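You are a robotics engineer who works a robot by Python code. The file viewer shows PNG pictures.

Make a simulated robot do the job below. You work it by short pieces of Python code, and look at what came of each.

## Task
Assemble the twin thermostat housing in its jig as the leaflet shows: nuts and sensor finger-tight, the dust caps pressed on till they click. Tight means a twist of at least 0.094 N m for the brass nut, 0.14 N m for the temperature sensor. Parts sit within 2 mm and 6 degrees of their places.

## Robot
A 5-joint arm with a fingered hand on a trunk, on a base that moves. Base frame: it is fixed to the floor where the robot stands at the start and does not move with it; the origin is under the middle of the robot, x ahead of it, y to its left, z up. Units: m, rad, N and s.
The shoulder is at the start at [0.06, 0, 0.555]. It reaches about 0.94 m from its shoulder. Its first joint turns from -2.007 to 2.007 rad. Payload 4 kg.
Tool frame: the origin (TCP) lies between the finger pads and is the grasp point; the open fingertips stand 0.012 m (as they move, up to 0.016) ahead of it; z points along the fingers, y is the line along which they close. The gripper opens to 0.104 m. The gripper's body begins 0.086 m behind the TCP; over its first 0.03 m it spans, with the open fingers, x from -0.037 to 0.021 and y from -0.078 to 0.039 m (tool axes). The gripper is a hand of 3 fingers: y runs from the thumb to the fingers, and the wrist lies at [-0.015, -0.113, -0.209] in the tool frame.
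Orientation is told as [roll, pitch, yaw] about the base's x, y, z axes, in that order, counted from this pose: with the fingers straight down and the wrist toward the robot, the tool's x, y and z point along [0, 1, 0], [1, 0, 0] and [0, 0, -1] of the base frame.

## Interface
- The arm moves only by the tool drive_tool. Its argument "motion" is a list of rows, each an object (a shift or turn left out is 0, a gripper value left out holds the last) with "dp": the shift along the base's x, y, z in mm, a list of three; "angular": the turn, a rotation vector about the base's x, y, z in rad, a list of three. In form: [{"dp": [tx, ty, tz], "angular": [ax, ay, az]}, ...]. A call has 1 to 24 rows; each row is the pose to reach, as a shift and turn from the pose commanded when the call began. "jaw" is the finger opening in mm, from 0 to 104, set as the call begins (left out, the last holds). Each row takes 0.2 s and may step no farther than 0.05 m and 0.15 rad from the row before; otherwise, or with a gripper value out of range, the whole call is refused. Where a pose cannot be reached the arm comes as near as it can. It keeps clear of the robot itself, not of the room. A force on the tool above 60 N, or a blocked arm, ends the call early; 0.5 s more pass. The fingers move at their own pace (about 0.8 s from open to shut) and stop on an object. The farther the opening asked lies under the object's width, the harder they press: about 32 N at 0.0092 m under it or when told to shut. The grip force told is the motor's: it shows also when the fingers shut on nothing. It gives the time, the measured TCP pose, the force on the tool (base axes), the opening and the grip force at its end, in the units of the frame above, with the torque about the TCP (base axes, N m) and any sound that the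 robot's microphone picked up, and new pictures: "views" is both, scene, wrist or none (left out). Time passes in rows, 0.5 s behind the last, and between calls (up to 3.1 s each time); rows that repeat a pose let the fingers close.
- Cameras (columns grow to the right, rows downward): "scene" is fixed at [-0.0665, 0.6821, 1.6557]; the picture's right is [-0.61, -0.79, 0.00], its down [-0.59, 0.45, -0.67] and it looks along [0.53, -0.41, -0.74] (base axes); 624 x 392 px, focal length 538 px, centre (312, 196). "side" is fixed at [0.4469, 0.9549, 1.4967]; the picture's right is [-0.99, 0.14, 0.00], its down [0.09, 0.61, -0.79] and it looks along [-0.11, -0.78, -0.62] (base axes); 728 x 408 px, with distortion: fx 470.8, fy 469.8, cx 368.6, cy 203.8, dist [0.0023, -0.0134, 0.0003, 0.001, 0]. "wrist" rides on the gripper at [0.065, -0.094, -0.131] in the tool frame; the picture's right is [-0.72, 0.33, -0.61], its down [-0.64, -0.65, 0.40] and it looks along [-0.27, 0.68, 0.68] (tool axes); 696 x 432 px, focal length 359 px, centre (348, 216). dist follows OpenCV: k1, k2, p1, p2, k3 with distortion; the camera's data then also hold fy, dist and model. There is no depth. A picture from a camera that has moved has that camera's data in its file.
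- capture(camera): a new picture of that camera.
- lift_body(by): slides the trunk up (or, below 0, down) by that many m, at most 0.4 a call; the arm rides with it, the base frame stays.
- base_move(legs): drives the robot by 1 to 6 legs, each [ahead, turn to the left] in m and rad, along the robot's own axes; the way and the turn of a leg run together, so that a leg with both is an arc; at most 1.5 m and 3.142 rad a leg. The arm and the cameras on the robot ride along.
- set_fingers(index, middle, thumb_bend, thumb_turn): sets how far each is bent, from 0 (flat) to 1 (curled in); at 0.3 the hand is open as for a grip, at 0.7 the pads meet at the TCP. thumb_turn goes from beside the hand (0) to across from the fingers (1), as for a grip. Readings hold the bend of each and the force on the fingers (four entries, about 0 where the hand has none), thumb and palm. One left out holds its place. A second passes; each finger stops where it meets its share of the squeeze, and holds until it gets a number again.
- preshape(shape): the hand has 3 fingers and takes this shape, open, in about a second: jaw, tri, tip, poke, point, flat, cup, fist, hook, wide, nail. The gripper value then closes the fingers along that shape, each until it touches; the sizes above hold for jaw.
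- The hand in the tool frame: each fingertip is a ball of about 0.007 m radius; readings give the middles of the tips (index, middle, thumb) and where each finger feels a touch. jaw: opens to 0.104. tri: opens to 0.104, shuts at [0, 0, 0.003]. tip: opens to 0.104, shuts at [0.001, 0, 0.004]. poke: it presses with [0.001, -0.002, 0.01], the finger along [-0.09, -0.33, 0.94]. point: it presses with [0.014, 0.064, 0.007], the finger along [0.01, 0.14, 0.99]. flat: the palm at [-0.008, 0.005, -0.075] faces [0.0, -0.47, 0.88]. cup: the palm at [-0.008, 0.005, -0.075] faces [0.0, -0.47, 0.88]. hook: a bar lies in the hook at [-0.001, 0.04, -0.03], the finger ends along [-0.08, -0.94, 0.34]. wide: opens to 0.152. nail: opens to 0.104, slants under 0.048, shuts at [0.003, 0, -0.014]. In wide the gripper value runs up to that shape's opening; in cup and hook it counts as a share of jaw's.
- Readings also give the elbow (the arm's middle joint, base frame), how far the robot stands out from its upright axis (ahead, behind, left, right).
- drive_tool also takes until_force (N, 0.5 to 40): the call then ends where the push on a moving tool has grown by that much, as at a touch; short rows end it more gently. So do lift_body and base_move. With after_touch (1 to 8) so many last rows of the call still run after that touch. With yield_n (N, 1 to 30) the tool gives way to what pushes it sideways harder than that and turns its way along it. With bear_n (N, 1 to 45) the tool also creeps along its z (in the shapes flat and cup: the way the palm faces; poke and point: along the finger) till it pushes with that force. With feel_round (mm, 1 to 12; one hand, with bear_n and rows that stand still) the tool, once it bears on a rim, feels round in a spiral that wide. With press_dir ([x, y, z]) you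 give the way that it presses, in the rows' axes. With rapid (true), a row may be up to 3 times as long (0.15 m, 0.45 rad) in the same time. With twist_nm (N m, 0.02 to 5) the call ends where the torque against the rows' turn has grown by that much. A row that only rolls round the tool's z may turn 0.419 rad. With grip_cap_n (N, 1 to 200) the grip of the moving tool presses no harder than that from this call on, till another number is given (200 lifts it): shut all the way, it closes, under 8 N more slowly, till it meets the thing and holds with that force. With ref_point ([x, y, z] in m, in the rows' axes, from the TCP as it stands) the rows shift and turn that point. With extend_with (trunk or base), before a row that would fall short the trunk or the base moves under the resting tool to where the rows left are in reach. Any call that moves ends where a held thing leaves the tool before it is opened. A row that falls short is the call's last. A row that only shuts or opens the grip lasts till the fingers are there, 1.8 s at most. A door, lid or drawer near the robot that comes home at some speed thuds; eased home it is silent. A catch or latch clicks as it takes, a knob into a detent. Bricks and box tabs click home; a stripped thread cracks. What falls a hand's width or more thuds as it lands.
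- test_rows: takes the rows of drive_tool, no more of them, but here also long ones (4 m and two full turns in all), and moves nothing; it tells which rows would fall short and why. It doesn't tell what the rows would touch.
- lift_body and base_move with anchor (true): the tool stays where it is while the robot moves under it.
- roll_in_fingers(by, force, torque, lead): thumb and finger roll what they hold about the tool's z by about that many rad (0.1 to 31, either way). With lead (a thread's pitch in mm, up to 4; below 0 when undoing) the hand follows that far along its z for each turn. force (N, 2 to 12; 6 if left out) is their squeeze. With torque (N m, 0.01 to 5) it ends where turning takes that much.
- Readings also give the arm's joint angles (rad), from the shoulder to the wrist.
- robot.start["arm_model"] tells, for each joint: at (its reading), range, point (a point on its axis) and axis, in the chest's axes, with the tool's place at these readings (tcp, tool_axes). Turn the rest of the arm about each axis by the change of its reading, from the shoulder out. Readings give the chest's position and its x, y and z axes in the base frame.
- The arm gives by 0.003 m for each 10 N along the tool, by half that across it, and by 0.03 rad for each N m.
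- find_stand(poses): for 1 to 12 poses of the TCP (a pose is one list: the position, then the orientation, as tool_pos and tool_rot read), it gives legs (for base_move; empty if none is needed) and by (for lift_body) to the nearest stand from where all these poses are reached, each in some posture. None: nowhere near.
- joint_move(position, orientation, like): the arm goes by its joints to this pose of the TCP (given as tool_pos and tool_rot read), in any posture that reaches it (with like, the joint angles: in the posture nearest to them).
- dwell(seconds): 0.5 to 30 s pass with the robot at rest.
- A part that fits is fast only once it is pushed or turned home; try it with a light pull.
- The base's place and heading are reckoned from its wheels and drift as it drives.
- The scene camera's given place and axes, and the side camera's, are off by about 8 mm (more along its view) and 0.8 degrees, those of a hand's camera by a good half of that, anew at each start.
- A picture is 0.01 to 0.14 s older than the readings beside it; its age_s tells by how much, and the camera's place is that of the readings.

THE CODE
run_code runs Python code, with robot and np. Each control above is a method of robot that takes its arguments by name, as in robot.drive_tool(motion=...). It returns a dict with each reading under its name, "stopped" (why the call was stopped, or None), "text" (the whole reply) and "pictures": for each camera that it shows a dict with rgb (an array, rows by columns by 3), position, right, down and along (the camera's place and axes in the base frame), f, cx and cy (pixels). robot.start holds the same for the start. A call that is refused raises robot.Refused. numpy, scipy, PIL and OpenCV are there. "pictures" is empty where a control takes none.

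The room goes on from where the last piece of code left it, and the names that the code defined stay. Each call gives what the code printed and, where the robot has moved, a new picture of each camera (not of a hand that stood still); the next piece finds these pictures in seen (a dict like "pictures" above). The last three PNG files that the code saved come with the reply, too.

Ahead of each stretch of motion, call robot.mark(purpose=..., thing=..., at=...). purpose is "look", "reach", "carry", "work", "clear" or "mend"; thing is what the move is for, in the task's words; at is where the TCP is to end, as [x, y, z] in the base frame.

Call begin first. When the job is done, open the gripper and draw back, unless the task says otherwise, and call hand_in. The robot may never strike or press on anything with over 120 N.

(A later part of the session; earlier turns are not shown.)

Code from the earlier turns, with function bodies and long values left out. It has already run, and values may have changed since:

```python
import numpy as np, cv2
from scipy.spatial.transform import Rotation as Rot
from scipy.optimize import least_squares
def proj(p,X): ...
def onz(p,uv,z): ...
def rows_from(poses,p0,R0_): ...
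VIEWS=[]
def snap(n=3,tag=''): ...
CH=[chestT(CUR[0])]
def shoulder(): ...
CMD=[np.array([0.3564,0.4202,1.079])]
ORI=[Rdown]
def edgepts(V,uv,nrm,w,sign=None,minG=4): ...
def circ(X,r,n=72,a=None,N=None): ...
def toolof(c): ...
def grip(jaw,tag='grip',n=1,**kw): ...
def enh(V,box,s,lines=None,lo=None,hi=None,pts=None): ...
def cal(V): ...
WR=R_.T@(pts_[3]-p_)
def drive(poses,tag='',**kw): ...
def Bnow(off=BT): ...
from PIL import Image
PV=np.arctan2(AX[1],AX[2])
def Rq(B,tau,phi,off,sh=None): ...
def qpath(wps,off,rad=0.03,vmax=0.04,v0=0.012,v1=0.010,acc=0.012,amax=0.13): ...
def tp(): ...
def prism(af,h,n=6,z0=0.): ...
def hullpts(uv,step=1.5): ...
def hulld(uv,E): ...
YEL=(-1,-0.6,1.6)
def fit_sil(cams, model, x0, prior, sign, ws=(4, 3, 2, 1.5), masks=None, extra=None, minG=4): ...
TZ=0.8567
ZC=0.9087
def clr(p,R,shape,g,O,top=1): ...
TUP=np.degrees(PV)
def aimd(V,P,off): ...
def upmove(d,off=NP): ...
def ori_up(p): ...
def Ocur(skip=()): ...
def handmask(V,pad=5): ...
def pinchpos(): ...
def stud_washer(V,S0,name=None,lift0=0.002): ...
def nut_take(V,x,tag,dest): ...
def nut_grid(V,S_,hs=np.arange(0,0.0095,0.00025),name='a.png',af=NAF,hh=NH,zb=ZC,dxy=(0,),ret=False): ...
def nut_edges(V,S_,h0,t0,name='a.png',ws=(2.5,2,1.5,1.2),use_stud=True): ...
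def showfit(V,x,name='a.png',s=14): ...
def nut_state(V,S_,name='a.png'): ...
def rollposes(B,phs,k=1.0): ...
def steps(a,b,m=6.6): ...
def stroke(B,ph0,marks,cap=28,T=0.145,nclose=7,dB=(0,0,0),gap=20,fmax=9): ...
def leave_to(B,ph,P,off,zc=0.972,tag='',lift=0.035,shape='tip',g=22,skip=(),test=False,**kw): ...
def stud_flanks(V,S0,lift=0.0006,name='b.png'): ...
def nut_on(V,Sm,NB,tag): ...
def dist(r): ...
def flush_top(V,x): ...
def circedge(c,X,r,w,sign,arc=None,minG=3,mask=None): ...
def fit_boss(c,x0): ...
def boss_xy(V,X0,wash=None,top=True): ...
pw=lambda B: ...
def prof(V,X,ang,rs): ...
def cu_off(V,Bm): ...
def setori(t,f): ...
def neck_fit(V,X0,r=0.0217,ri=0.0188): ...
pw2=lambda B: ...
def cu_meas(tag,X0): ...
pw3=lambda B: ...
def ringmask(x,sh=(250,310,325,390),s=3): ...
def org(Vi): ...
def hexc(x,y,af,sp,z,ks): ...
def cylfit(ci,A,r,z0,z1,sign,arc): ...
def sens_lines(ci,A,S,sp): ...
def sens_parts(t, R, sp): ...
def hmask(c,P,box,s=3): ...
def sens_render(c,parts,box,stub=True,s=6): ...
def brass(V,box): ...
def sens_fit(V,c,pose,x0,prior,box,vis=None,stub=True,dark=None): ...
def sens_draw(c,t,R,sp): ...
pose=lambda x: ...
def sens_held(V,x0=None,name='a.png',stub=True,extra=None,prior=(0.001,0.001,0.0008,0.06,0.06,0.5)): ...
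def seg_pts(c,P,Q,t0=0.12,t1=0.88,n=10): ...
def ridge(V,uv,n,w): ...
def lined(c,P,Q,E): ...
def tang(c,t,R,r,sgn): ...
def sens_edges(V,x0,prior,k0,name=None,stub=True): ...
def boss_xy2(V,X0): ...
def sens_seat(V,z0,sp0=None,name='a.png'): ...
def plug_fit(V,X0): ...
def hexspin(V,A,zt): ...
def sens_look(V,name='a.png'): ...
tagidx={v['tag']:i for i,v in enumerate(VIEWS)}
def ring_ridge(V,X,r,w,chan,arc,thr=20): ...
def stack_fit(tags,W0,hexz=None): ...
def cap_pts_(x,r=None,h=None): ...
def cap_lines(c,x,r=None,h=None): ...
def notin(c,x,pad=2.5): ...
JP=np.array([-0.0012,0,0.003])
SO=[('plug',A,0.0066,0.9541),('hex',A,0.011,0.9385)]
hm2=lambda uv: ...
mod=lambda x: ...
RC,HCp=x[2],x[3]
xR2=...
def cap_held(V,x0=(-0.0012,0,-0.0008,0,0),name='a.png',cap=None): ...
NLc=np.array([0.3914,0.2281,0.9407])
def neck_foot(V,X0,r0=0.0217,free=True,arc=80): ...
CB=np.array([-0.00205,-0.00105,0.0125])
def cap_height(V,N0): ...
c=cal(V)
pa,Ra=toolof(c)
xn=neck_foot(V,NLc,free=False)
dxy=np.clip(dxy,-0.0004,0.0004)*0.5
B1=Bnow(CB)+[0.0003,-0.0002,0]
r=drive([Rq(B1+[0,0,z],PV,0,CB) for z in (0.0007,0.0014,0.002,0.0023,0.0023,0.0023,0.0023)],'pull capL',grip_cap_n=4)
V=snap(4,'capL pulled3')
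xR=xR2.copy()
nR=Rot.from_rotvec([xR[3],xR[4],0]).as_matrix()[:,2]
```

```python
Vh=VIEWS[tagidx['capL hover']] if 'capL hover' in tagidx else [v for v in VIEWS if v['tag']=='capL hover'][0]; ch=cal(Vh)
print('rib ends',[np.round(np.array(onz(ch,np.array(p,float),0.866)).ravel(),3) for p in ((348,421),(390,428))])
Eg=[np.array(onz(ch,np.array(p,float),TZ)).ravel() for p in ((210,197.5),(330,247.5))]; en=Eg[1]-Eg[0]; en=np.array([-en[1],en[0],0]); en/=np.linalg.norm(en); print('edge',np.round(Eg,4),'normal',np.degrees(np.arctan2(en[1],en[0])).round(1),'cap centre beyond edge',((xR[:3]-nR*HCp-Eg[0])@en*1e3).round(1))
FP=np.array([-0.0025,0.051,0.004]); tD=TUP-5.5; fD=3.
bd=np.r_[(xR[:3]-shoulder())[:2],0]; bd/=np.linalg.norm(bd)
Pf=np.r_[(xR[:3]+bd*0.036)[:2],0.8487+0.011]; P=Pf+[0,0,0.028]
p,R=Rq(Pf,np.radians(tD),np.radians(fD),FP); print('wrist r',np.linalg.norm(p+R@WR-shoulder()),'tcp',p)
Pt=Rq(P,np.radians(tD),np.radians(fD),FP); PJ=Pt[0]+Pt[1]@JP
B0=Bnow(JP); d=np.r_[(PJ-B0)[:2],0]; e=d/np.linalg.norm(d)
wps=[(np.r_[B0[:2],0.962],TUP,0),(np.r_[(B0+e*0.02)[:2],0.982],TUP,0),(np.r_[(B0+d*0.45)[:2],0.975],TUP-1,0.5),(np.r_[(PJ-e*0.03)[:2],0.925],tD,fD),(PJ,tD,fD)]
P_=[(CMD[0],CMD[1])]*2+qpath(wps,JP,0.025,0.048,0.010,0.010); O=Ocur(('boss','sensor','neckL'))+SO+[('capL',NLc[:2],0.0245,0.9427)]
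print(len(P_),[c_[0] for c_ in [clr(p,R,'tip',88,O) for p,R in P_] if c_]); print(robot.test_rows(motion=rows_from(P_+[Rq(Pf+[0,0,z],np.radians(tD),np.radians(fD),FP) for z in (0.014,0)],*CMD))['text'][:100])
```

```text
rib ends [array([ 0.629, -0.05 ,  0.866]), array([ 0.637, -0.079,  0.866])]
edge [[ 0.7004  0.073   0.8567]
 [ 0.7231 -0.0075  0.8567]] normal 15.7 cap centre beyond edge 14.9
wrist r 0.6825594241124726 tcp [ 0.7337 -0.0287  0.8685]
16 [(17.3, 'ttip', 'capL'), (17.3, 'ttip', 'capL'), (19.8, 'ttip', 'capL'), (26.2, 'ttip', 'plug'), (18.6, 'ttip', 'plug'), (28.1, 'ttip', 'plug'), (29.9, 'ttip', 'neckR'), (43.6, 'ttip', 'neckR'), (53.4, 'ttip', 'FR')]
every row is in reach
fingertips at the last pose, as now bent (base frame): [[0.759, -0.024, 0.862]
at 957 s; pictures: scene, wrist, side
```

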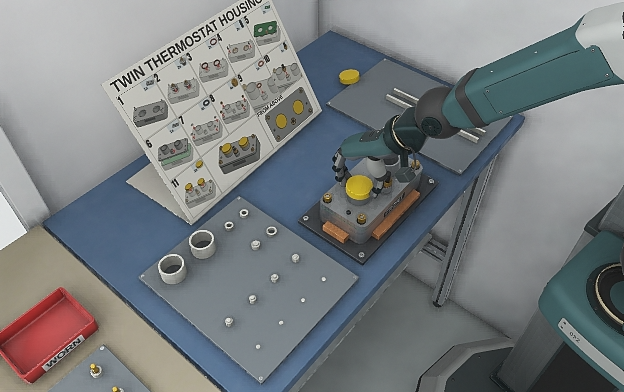

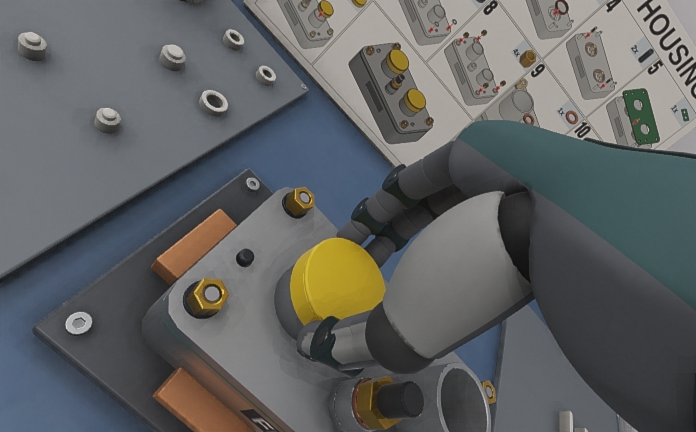

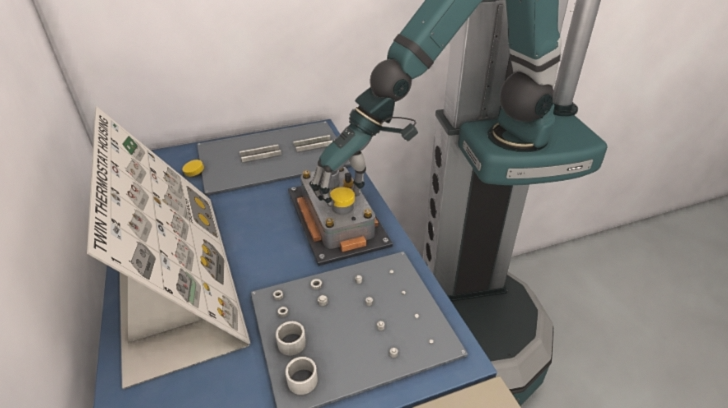

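```python
robot.mark(purpose='clear',thing='dust cap',at=[float(v) for v in P_[4][0]])
r=drive(P_[:2],'release capL',jaw=88,grip_cap_n=20); print(r['finger forces'])
robot.mark(purpose='reach',thing='second dust cap',at=[0.7337,-0.0287,0.8685])
r=drive(P_[2:],'to capR'); print(r['fingertips'])
V=snap(4,'capR hover'); V['ch']=CH[0]; c=cal(V)
def capmask(V):
    c=cal(V); pa,Ra=toolof(c); hm=handmask(V,3); um=proj(c,pa+np.array(V['r']['fingertips'])@Ra.T); return lambda uv:hm(uv)&(np.linalg.norm(uv-um[1],axis=1)>16)&(np.linalg.norm(uv-um[0],axis=1)>15)&(uv[:,0]<382)
x,mad,E=fit_sil([c],cap_pts_,xR,[0.002,0.002,0.0015,0.03,0.03,0.00001,0.00001],YEL,ws=(6,4,2.5,1.5),masks=[capmask(V)]); print((x[:3]*1e3).round(2),np.degrees(x[3:5]).round(1),mad,'lowest',cap_pts_(x)[:,2].min()); xR3=x
u,v=proj(c,x[:3])[0].astype(int); Image.fromarray(enh(V,(u-85,v-90,u+85,v+80),6,lo=10,hi=230,lines=cap_lines(c,x)+[proj(c,np.array([Eg[1]+(Eg[1]-Eg[0])*k for k in (-1,0,1)]))],pts=E[0])).save('a.png')
```

```text
release capL | clock=958.8 pos=[0.3919, 0.2298, 0.9433] rot=[0.006, -0.011, 0.388] force=[-0.1, 1.0, 0.8] torque=[-0.01, 0.03, 0.03] gap=0.0893 grip=0.0  
    mean force: [-0.05, 0.21, -0.62]
    joints allow a turn about the tool's z of: [0.0, 0.0]
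[0.1, 0.0, 0.0, 0.0, 0.0, 0.0]
to capR | clock=962.1 pos=[0.7334, -0.0299, 0.8966] rot=[-0.023, 0.089, -0.064] force=[0.2, -0.1, 0.0] torque=[0.0, 0.01, -0.03] gap=0.0893 grip=0.0  
    joints allow a turn about the tool's z of: [0.0, 0.0]
[[0.0063, 0.0517, 0.0046], [-0.0108, 0.0514, 0.0039], [-0.0005, -0.0526, 0.0027]]
[747.55 -32.12 866.44] [-3.1 11.2] 0.07693247686324867 lowest 0.8483627564520053
at 962 s; pictures: scene, wrist, side, a.png
```

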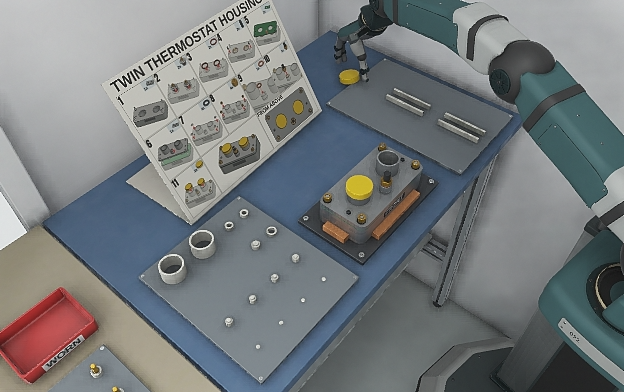

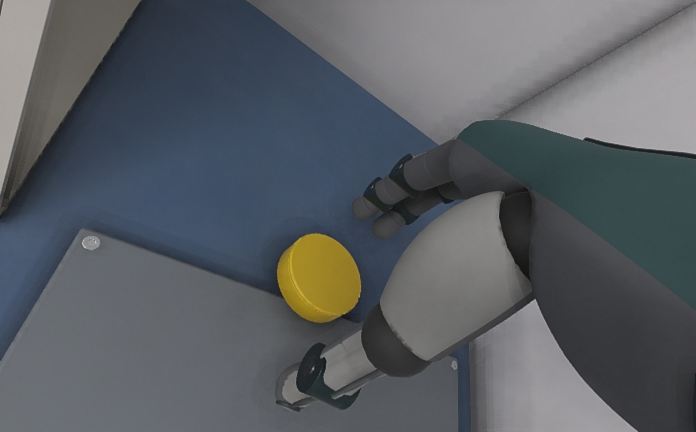

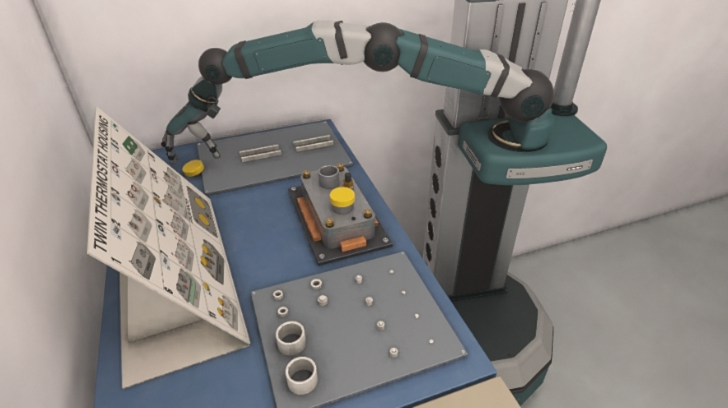

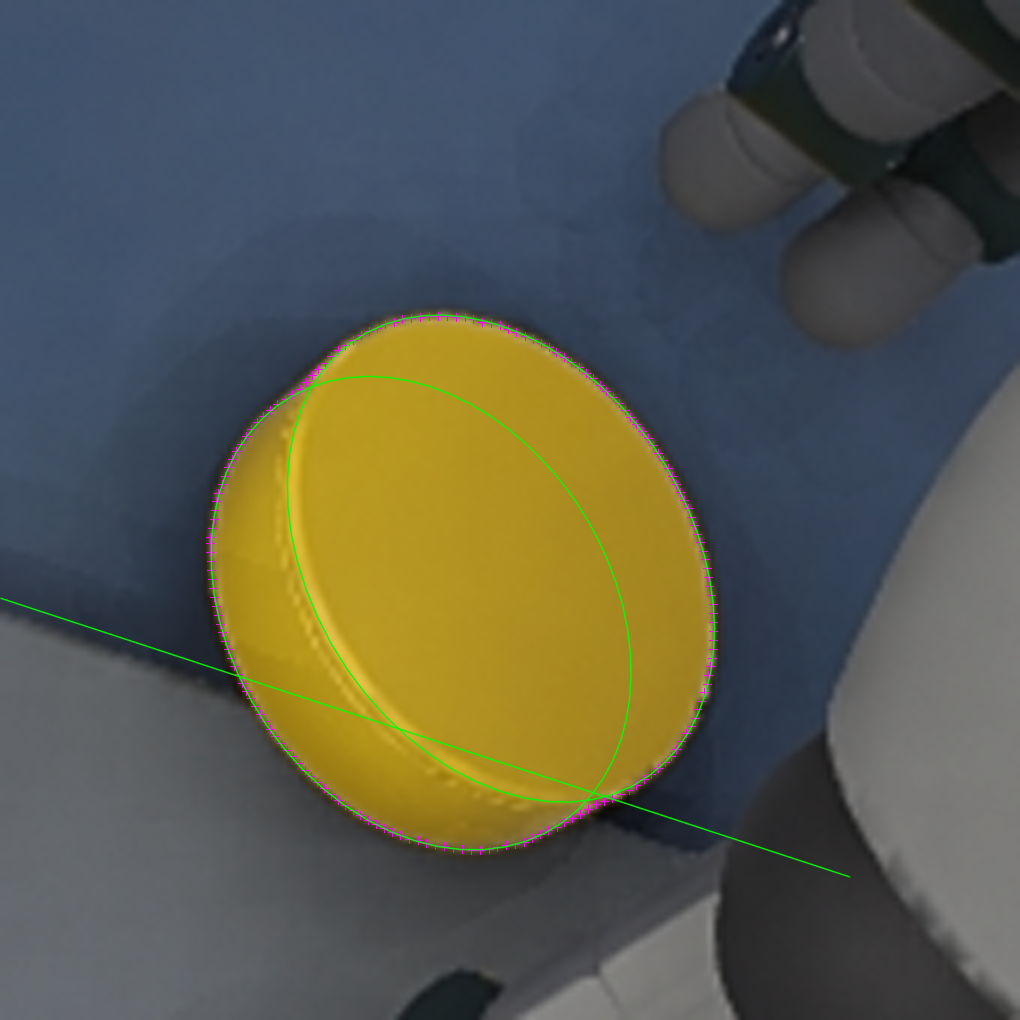

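```python
xR=xR3; setori(tD,fD); pwD=lambda B:Rq(B,np.radians(tD),np.radians(fD),FP)
pa,Ra=toolof(c); hy=np.r_[Ra[:2,1],0]; hy/=np.linalg.norm(hy); hx=np.array([-hy[1],hy[0],0])
FP=np.array([-0.00225,0.0515,0.0042]); Pf=np.r_[(xR[:3]+hy*0.0355+hx*0.0005)[:2],0.8588]; Bt=aimd(V,Pf,FP); B0=Bnow(FP); print(((Bt-B0)*1e3).round(1))
r=drive([pwD(Bt+(B0-Bt)*[kk,kk,k]) for k,kk in ((0.8,0.5),(0.5,0.1),(0.25,0),(0.1,0),(0,0))],'behind capR',until_force=3); print(r['fingertips'],r['finger forces'])
Bt=Bnow(FP)+([0,0,0.0012] if r['stopped'] else 0)
robot.mark(purpose='work',thing='second dust cap (draw it onto the tray)',at=[float(v) for v in pwD(Bt-hy*0.037+[0,0,0.004])[0]])
r=drive([pwD(Bt-hy*s*1e-3+[0,0,z*1e-3]) for s,z in ((3,0),(7,0),(12,0),(17,0),(22,0.5),(27,1.8),(31.5,3),(35,3.8),(37,4))],'draw capR',until_force=4); print(r['fingertips'],r['finger forces'])
V=snap(4,'capR drawn'); V['ch']=CH[0]; c=cal(V)
x0=np.r_[(xR[:3]-hy*0.032)[:2],TZ+HCp,0,0,RC,HCp]
x,mad,E=fit_sil([c],cap_pts_,x0,[0.005,0.005,0.002,0.15,0.15,0.00001,0.00001],YEL,ws=(8,5,2.5,1.5),masks=[capmask(V)]); print((x[:3]*1e3).round(2),np.degrees(x[3:5]).round(1),mad,'beyond edge',((x[:3]-Eg[0])@en*1e3+1.5).round(1)); xR4=x
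u,v=proj(c,x[:3])[0].astype(int); Image.fromarray(enh(V,(u-85,v-90,u+85,v+80),6,lo=10,hi=230,lines=cap_lines(c,x),pts=E[0])).save('a.png')
```

```text
[ -0.5   1.  -28.5]
behind capR | clock=963.7 pos=[0.7325, -0.0273, 0.8683] rot=[-0.023, 0.087, -0.062] force=[0.1, 0.3, 0.3] torque=[0.02, 0.01, 0.0] gap=0.0893 grip=0.1  
    joints allow a turn about the tool's z of: [0.0, 0.0]
[[0.0063, 0.0517, 0.0046], [-0.0108, 0.0514, 0.0039], [-0.0005, -0.0526, 0.0027]] [0.0, 0.0, 0.0, 0.0, 0.0, 0.1]
draw capR | clock=965.9 pos=[0.6949, -0.024, 0.8705] rot=[-0.024, 0.086, -0.066] force=[-0.5, 1.1, 0.5] torque=[0.01, -0.04, 0.0] gap=0.0893 grip=0.1  
    joints allow a turn about the tool's z of: [0.0, 0.0]
[[0.0063, 0.0517, 0.0046], [-0.0108, 0.0514, 0.0039], [-0.0005, -0.0526, 0.0027]] [0.1, 0.0, 0.1, 0.0, 0.1, 0.0]
[715.68 -27.78 870.36] [-0.1 -0.5] 0.06540299053449417 beyond edge -11.1
at 966 s; pictures: scene, wrist, side, a.png
```

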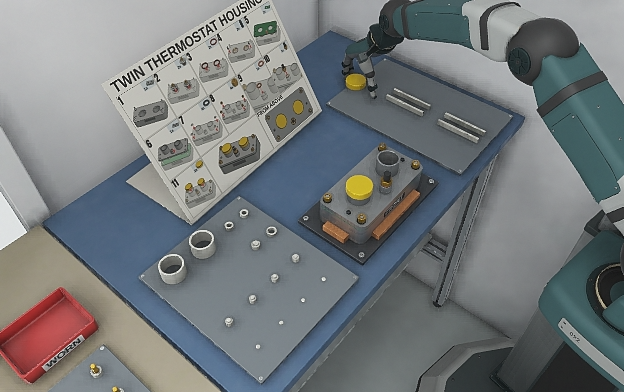

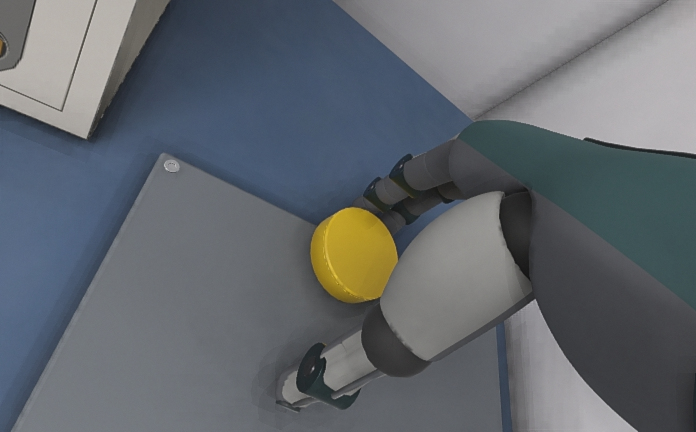

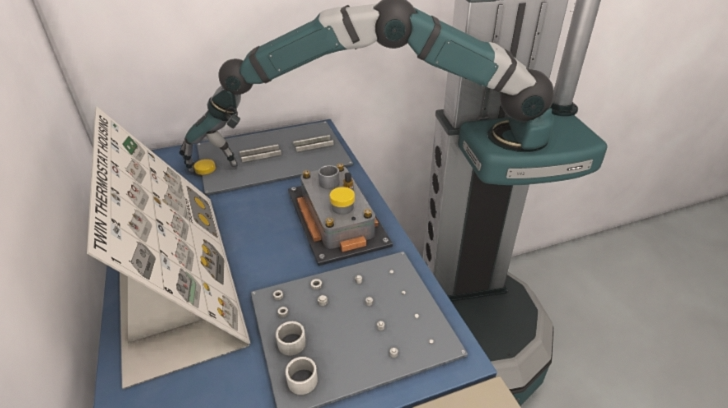

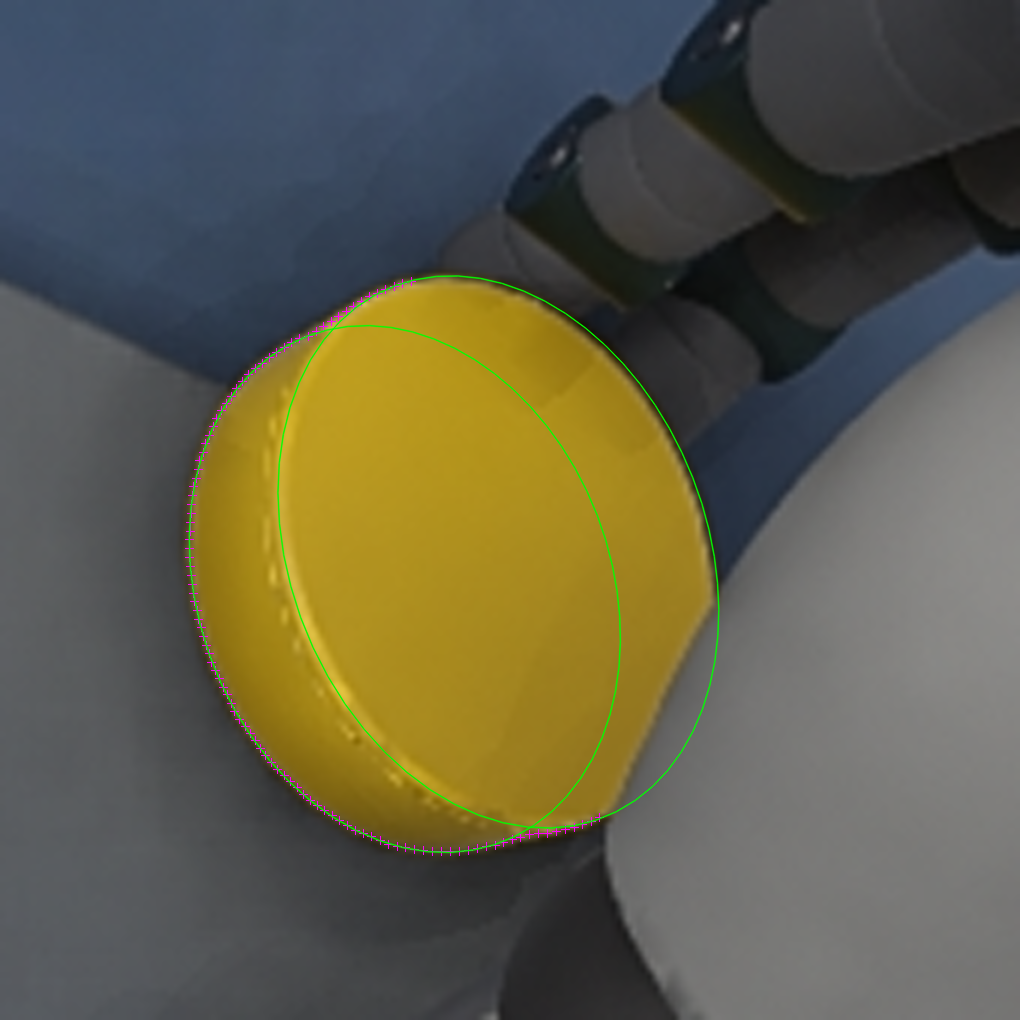

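```python
ORI[0]=ori_up; xR=xR4
robot.mark(purpose='reach',thing='second dust cap',at=[float(v) for v in Rq(np.r_[xR[:2],TZ+0.0108],PV,0,JP)[0]])
JP2=np.array([-0.0018,-0.0008,0.003]); Bt=aimd(V,np.r_[xR[:2],TZ+0.0108],JP2); B0=Bnow(JP2); t0,f0=tp(); print(((Bt-B0)*1e3).round(1))
r=drive([Rq(B0+(Bt-B0)*k+[0,0,dz],np.radians(t0+(TUP-t0)*kk),np.radians(f0*(1-kk)),JP2) for k,kk,dz in ((0.15,0.1,0.0008),(0.45,0.35,0.002),(0.75,0.7,0.0025),(0.95,0.95,0.002),(1,1,0.001))],'centre capR',until_force=4); print(r['fingertips'],r['finger forces'])
r=drive([Rq(Bt+[0,0,z],PV,0,JP2) for z in (0.0005,0)],'close in',jaw=56); print(r['fingertips'],r['finger forces'])
V=snap(3,'capR open'); V['ch']=CH[0]; xo,*_=cap_held(V,name=None)
if -0.0022<xo[2]<0.0012 and abs(xo[0]+0.0018)<0.003:
    r=grip(0,'grip capR',n=4,grip_cap_n=12)
    robot.mark(purpose='carry',thing='second dust cap',at=[0.4158,0.1395,0.942])
    if r['finger forces'][4]>4: r=drive([upmove([0,0,z],JP) for z in (0.003,0.009,0.016)],'lift capR'); print(r['fingertips'],r['finger forces'])
V=snap(4,'capR up'); V['ch']=CH[0]; xc,CB2,*_=cap_held(V)
```

```text
[21.9 -1.8 -0.7]
centre capR | clock=967.7 pos=[0.7181, -0.0266, 0.8717] rot=[0.006, -0.007, -0.111] force=[-0.4, -0.3, -0.2] torque=[-0.01, 0.01, 0.0] gap=0.0893 grip=0.0  
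    joints allow a turn about the tool's z of: [0.0, 0.0]
[[0.0063, 0.0517, 0.0046], [-0.0108, 0.0514, 0.0039], [-0.0005, -0.0526, 0.0027]] [0.1, 0.0, 0.0, 0.1, 0.0, 0.0]
close in | clock=969.5 pos=[0.7168, -0.0265, 0.8724] rot=[0.006, -0.007, -0.109] force=[0.0, 0.6, -0.3] torque=[-0.02, -0.01, 0.02] gap=0.0552 grip=0.1  
    joints allow a turn about the tool's z of: [0.0, 0.0]
[[0.0063, 0.0355, 0.0034], [-0.0104, 0.0357, 0.0037], [0.0003, -0.035, 0.0032]] [0.1, 0.0, 0.0, 0.0, 0.0, 0.0]
top in tool [-2.9   1.52  1.16] tilt in tool [ 1.4 -0.3] bottom in tool [-2.96  1.18 14.63] top world [718.05 -29.02 871.3 ] world tilt [ 1.  -0.2] mad 0.09 sd [0.21 0.45 0.66] [0.5 0.4]
grip capR | clock=971.2 pos=[0.7171, -0.0266, 0.8721] rot=[0.006, -0.007, -0.109] force=[-1.1, -0.1, 0.6] torque=[0.04, -0.02, 0.01] gap=0.0421 grip=11.9  
    mean force: [-0.14, -0.25, 0.19]
    touch: [[0.004, 0.0231, 0.0037], [-0.01, 0.0236, 0.0039], [-0.0005, -0.0245, 0.0029]]
    joints allow a turn about the tool's z of: [0.0, 0.0]
   tips [[0.0059, 0.0279, 0.0043], [-0.0106, 0.0278, 0.0037], [0.0003, -0.0286, 0.0025]] ff [6.9, 3.9, 0.0, 0.0, 10.8, 0.1]
lift capR | clock=972.4 pos=[0.7174, -0.0267, 0.8872] rot=[0.006, -0.007, -0.111] force=[0.3, -0.6, 0.2] torque=[-0.01, 0.0, 0.02] gap=0.0421 grip=12.0  
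    touch: [[0.0037, 0.0224, 0.0039], [-0.0103, 0.0238, 0.0041], [-0.0007, -0.0236, 0.0025]]
    joints allow a turn about the tool's z of: [0.0, 0.0]
[[0.0059, 0.0279, 0.0043], [-0.0106, 0.0278, 0.0037], [0.0003, -0.0286, 0.0025]] [7.0, 3.9, 0.1, 0.0, 10.8, 0.1]
top in tool [-3.86  2.16  3.07] tilt in tool [-1.6 -0.8] bottom in tool [-4.05  2.55 16.54] top world [719.24 -30.38 884.87] world tilt [-2.   0.7] mad 0.12 sd [0.31 0.68 1.04] [0.9 0.5]
at 972 s; pictures: scene, wrist, side, a.png
```

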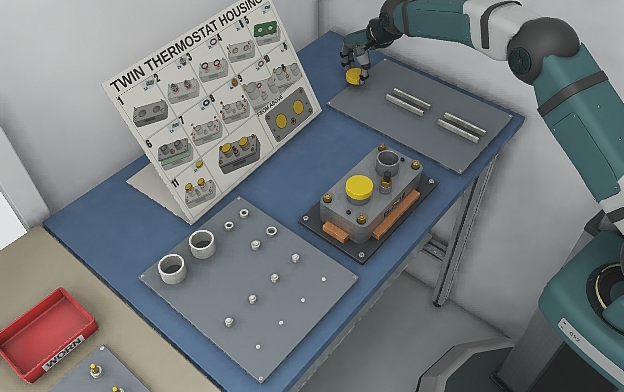

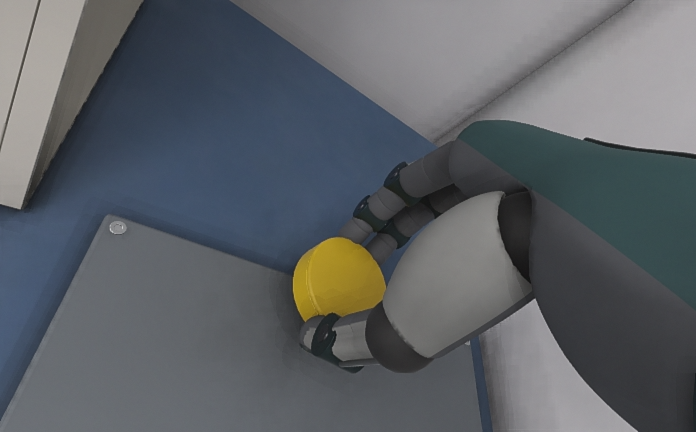

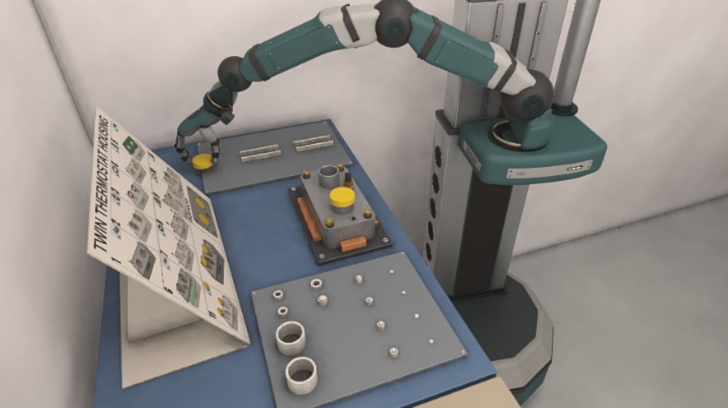

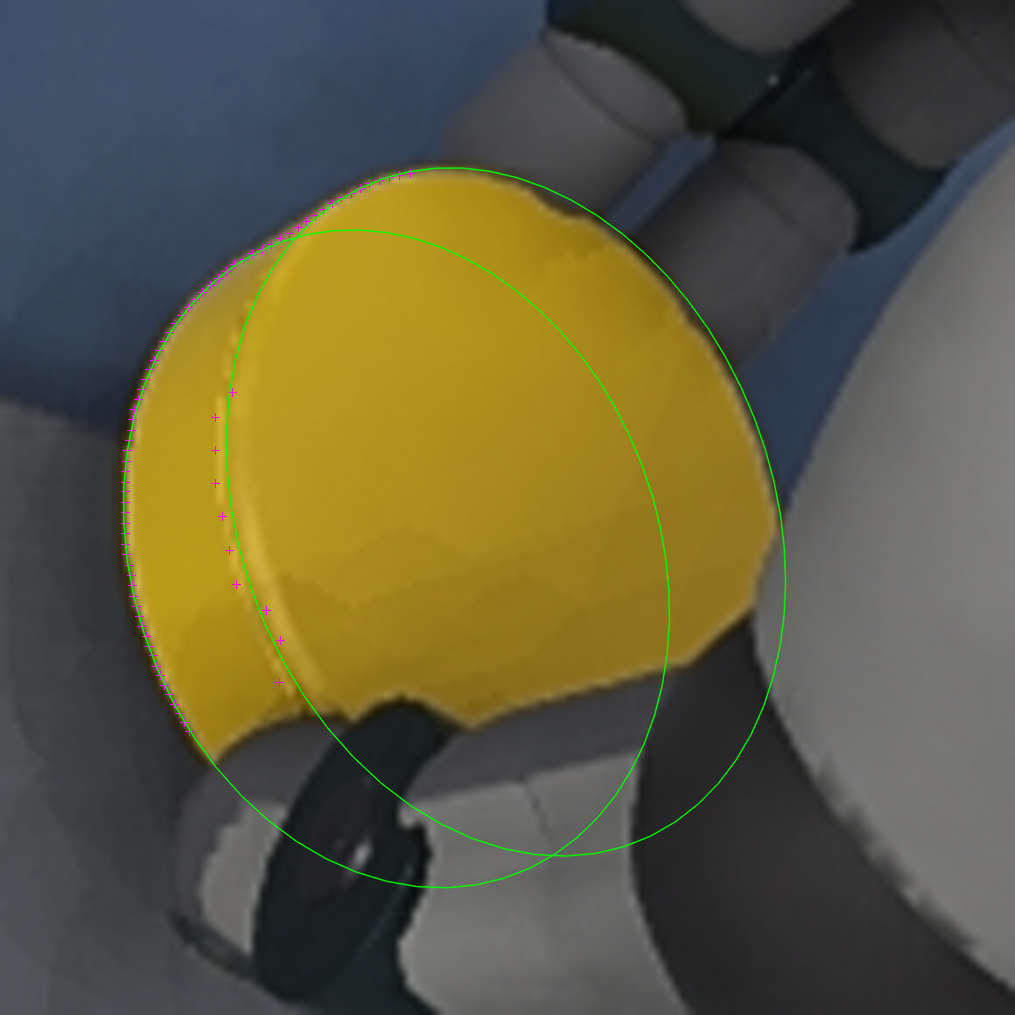

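```python
Vp=V; V=snap(4,'capR up2'); V['ch']=CH[0]
def cap_held2(V,x0,sz=0.0007,name='a.png'):
    c=cal(V); pa,Ra=toolof(c); F_=np.diag([1,-1,-1.]); pose=lambda x:(pa+Ra@x[:3],Ra@Rot.from_rotvec([x[3],x[4],0]).as_matrix()@F_)
    def mod(x): t,R=pose(x); return t+np.vstack([prism(2*RC,HCp-0.001,60,-HCp),prism(2*RC-0.002,0.001,60,-0.001)[60:]])@R.T
    mk=lambda uv:((uv[:,0]<300)&(uv[:,1]<316))|((uv[:,1]<276)&(uv[:,0]>=300))
    x=np.array(x0,float); x0=x.copy(); prior=np.array([0.002,0.002,sz,0.1,0.1])
    for w in (4,2.5,1.5):
        P_,N,_=hullpts(proj(c,mod(x))); m=mk(P_); E,ok=edgepts(c,P_[m],N[m],w,YEL,4); E=E[ok]
        so=least_squares(lambda x:np.r_[hulld(proj(c,mod(x)),E)/0.4,(x-x0)/prior],x,loss='soft_l1',x_scale=prior); x=so.x
    t,R=pose(x); bot=(t-R[:,2]*HCp-pa)@Ra; print(V['tag'],'top',(x[:3]*1e3).round(2),'tilt',np.degrees(x[3:]).round(1),'bottom',(bot*1e3).round(2),'world tilt',np.degrees(R[:2,2]).round(1),'mad',(np.median(abs(so.fun))*0.4).round(2))
    P=mod(x); cl=lambda P:proj(c,np.vstack([P,P[:1]])); u,v=proj(c,t)[0].astype(int)
    if name: Image.fromarray(enh(V,(u-75,v-70,u+70,v+75),7,lo=10,hi=230,lines=[cl(P[:60]),cl(P[60:120])],pts=E)).save(name)
    return x,bot
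tagidx={v['tag']:i for i,v in enumerate(VIEWS)}
for tg,z in (('capL up',-0.0008),('capL over',-0.0008),('capL pulled3',-0.0008),('capR open',0.0015),('capR up',0.0015),('capR up2',0.0015)): xc,CB2=cap_held2(VIEWS[tagidx[tg]],[-0.002,0,z,0,0],name='a.png' if tg=='capR up2' else None)
```

```text
capL up top [-1.93 -0.59 -1.13] tilt [-0.2 -1.3] bottom [-2.23 -0.55 12.34] world tilt [-0.5  0.9] mad 0.06
capL over top [-2.12 -0.88 -1.02] tilt [-0.8  0.2] bottom [-2.07 -0.69 12.45] world tilt [-1.1 -1. ] mad 0.08
capL pulled3 top [-1.91 -1.57 -0.77] tilt [-0.3 -0.8] bottom [-2.09 -1.49 12.7 ] world tilt [-1.1  0.1] mad 0.08
capR open top [-2.84  1.59  1.07] tilt [-0.5 -0.8] bottom [-3.04  1.71 14.55] world tilt [-0.9  0.6] mad 0.06
capR up top [-3.19  0.84  0.93] tilt [ 0.2 -0.7] bottom [-3.35  0.8  14.41] world tilt [-0.3  0.4] mad 0.1
capR up2 top [-3.18  0.83  0.92] tilt [ 0.2 -0.7] bottom [-3.34  0.79 14.39] world tilt [-0.2  0.4] mad 0.11
at 972 s; pictures: a.png
```

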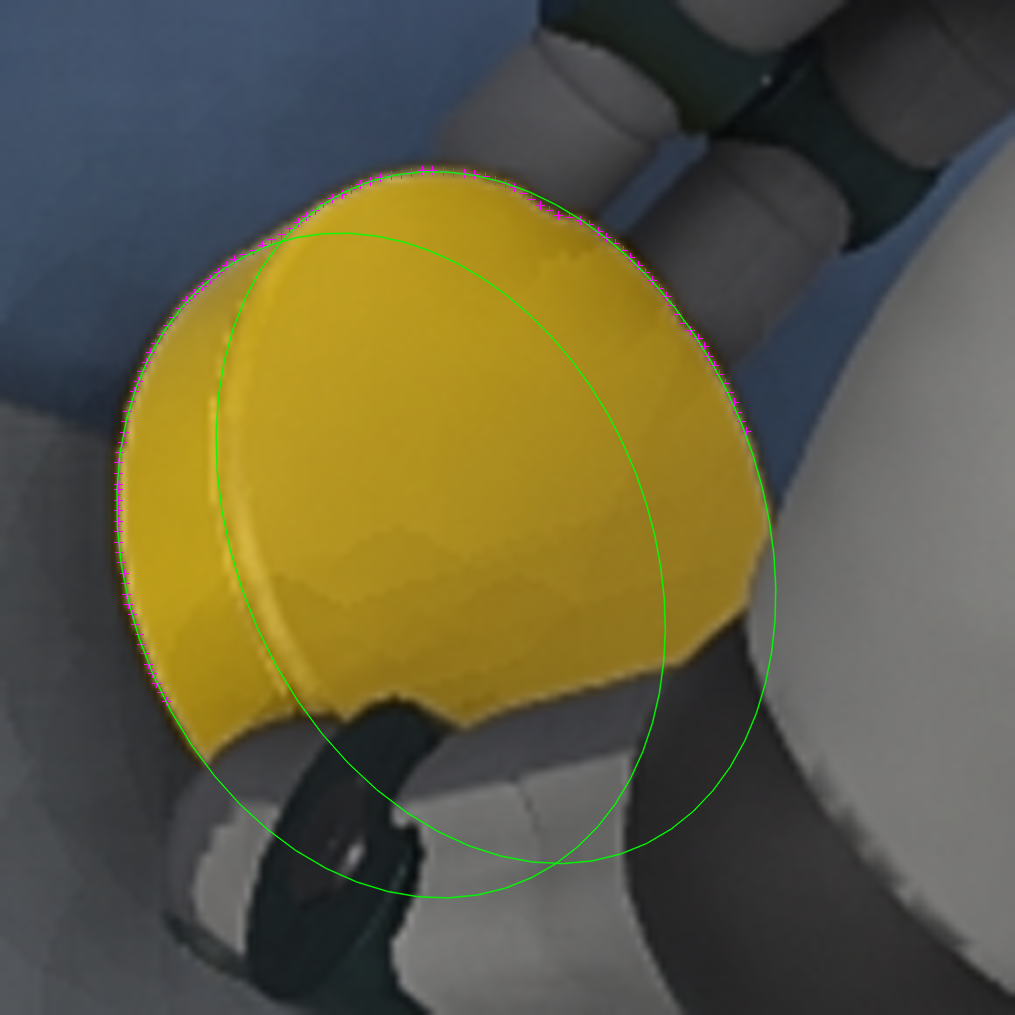

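```python
CB=np.array([-0.0032,0.0006,0.0143]); NRc=np.array([0.4158,0.1396,0.9405])
B0=Bnow(CB); P=NRc+[0.0005,-0.0012,0.009]; d=np.r_[(P-B0)[:2],0]; e=d/np.linalg.norm(d)
wps=[(np.r_[(B0+e*0.018)[:2],0.910],TUP,0),(np.r_[(B0+d*0.55)[:2],0.958],TUP,0),(np.r_[(P-e*0.025)[:2],0.963],TUP,0),(P,TUP,0)]
P_=qpath(wps,CB,0.035,0.042,0.012,0.007); O=Ocur(('boss','sensor','neckL'))+SO+[('capL',NLc[:2],0.0245,0.9427)]
fine=[a[0]+a[1]@CB+((b[0]+b[1]@CB)-(a[0]+a[1]@CB))*k for a,b in zip(P_,P_[1:]) for k in (0,0.25,0.5,0.75)]
print(len(P_),sorted((round(max(np.linalg.norm(t[:2]-xy)-r_-0.025,t[2]-zt)*1e3,1),n) for t in fine for n,xy,r_,zt in O)[:3]); print(sorted([c_[0] for c_ in [clr(p,R,'tip',44,O) for p,R in P_] if c_])[:3]); print(clr(*Rq(NRc-[0,0,0.012],PV,0,CB),'tip',70,[o for o in O if o[0]!='neckR'],3))
r=drive(P_,'capR carry'); print(r['fingertips'],r['finger forces'])
V=snap(4,'capR over'); V['ch']=CH[0]; c=cal(V); xc,CB2=cap_held2(V,[-0.003,0.0006,0.0009,0,0],sz=0.0004,name=None); xn=neck_foot(V,NRc,free=False); pa,Ra=toolof(c); print('cap bottom',((pa+Ra@CB2)*1e3).round(2))
u,v=proj(c,pa)[0].astype(int); Image.fromarray(enh(V,(u-125,v-70,u+60,v+105),6,lo=10,hi=230,lines=[proj(c,circ(np.r_[xn[:2],0.9405],0.0217)),proj(c,circ(np.r_[xn[:2],ZC],0.0217))])).save('a.png')
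```

```text
12 [(np.float64(10.5), 'neckR'), (np.float64(11.8), 'neckR'), (np.float64(13.0), 'neckR')]
[(13.7, 'ttip', 'neckR'), (17.1, 'ttip', 'neckR'), (23.3, 'ttip', 'neckR')]
[(23.3, 'ttip', 'hex'), (25.9, 'tIP', 'hex'), (26.1, 'tIP', 'plug')]
capR carry | clock=975.2 pos=[0.4143, 0.143, 0.9646] rot=[0.005, -0.007, 0.192] force=[-0.2, 0.2, -0.3] torque=[-0.04, -0.02, 0.03] gap=0.0423 grip=12.2  
    touch: [[0.0035, 0.0236, 0.0038], [-0.0097, 0.0241, 0.004], [-0.0001, -0.0239, 0.0036]]
    joints allow a turn about the tool's z of: [0.0, 0.0]
[[0.0058, 0.0268, 0.0037], [-0.0106, 0.0278, 0.0037], [0.0003, -0.0286, 0.0025]] [6.9, 3.9, 0.1, 0.1, 10.6, 0.1]
capR over top [-3.15  0.72  0.74] tilt [-0.1 -0.3] bottom [-3.22  0.75 14.21] world tilt [-0.5 -0.1] mad 0.12
neck foot [415.65 139.15  21.7 ] 32 0.18
cap bottom [415.93 139.67 950.05]
at 975 s; pictures: scene, wrist, side, a.png
```

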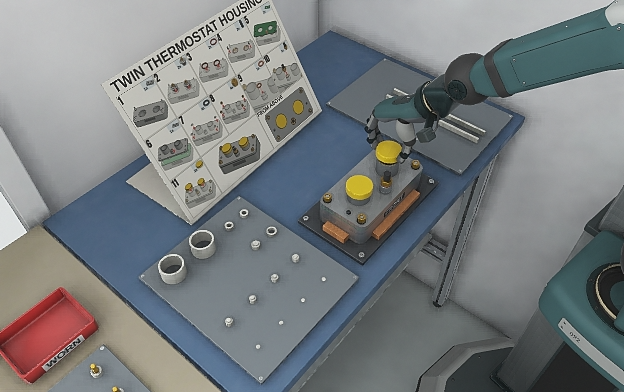

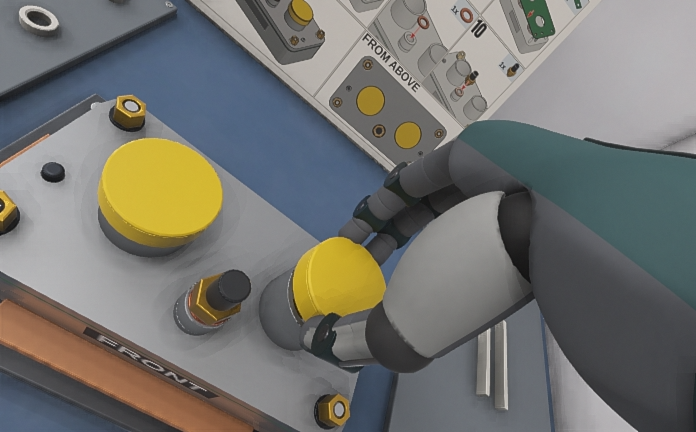

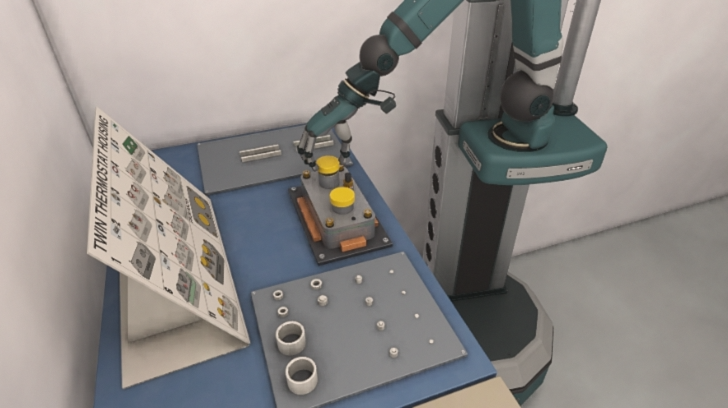

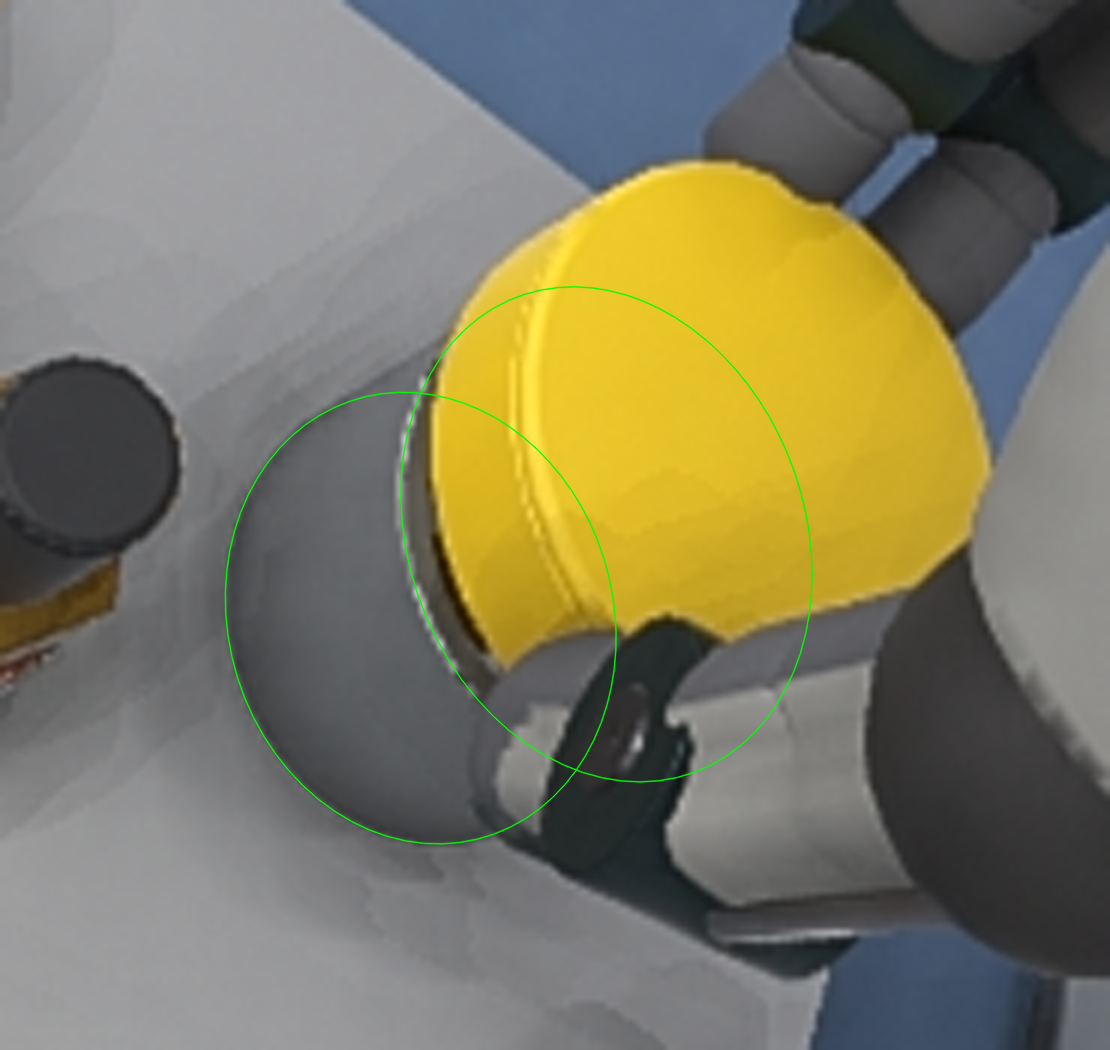

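```python
CB=CB2.copy(); Nt=np.r_[xn[:2]-[0.0001,0],0.9405]; Bt=aimd(V,Nt,CB); print(((Bt-Bnow(CB))*1e3).round(2))
robot.mark(purpose='carry',thing='second dust cap',at=[float(v) for v in Rq(Bt-[0,0,0.011],PV,0,CB)[0]])
r=drive([Rq(Bt+[0,0,z],PV,0,CB) for z in (0.005,0.002,0,-0.002,-0.004,-0.007,-0.010,-0.012,-0.0135)],'capR on',until_force=5); print(r['fingertips'],r['finger forces'])
V=snap(3,'capR on'); V['ch']=CH[0]; xc,_=cap_held2(V,[-0.003,0.0006,0.0009,0,0],name=None); cap_height(V,NRc); pa,Ra=toolof(cal(V)); ztop=(pa+Ra@xc[:3])[2]; print('top z',ztop)
if ztop<0.9455 and np.abs(xc[3:]).max()<0.06:
    robot.mark(purpose='work',thing='second dust cap (press till it clicks)',at=[float(v) for v in CMD[0]-[0,0,0.002]])
    B0=Bnow(CB)
    r=drive([Rq(B0-[0,0,z],PV,0,CB) for z in (0.0003,0.0008,0.0015,0.003,0.0045,0.006,0.0078)],'press capR',jaw=0,grip_cap_n=28,until_force=19); print(r['fingertips'],r['finger forces'])
    V=snap(4,'capR pressed'); V['ch']=CH[0]; cap_held2(V,[-0.003,0.0006,0.0,0,0]); cap_height(V,NRc)
```

```text
[-0.39 -0.52 -9.55]
capR on | clock=977.6 pos=[0.4157, 0.1425, 0.9432] rot=[0.005, -0.007, 0.192] force=[-0.8, -0.6, 1.6] torque=[-0.01, 0.01, -0.04] gap=0.0421 grip=11.9 STOP: stopped in row 9: the force on the tool changed by as much as was asked; the commanded pose now lies on the row's line, as far along as the tool got
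    touch: [[0.0039, 0.0229, 0.0048], [-0.0089, 0.0228, 0.0032], [0.0005, -0.0241, 0.0022]]
    joints allow a turn about the tool's z of: [0.0, 0.0]
    stopped in row 9: the force on the tool changed by as much as was asked; the commanded pose now lies on the row's line, as far along as the tool got
[[0.0058, 0.0268, 0.0037], [-0.011, 0.0275, 0.0036], [0.0003, -0.0286, 0.0025]] [7.3, 5.1, 0.0, 0.0, 11.8, 0.0]
capR on top [-2.92  0.54  0.43] tilt [-0.2 -1.2] bottom [-3.2   0.59 13.9 ] world tilt [-0.8  0.7] mad 0.11
neck foot [415.65 139.8   21.7 ] 23 0.08
    capR on cap top if centred 944.09 14
top z 0.9435054648200367
press capR | clock=979.3 pos=[0.4144, 0.1411, 0.9423] rot=[0.004, -0.014, 0.191] force=[-3.1, -0.4, 14.1] torque=[0.01, 0.0, -0.01] gap=0.0381 grip=28.1  
    touch: [[0.0042, 0.0229, 0.0043], [-0.0096, 0.0232, 0.0037], [0.0002, -0.0242, 0.003]]
    joints allow a turn about the tool's z of: [0.0, 0.0]
    heard: snap
[[0.0057, 0.0253, 0.0038], [-0.0124, 0.0271, 0.0031], [-0.0005, -0.0277, 0.0027]] [16.6, 10.3, 0.0, 0.0, 29.1, 0.0]
capR pressed top [-3.31  0.86 -0.51] tilt [ 0.1 -1.3] bottom [-3.63  0.84 12.96] world tilt [-0.8  0.9] mad 0.1
neck foot [415.57 138.89  21.7 ] 21 0.1
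    capR pressed cap top if centred 942.41 13
at 979 s; pictures: scene, wrist, side, a.png
```

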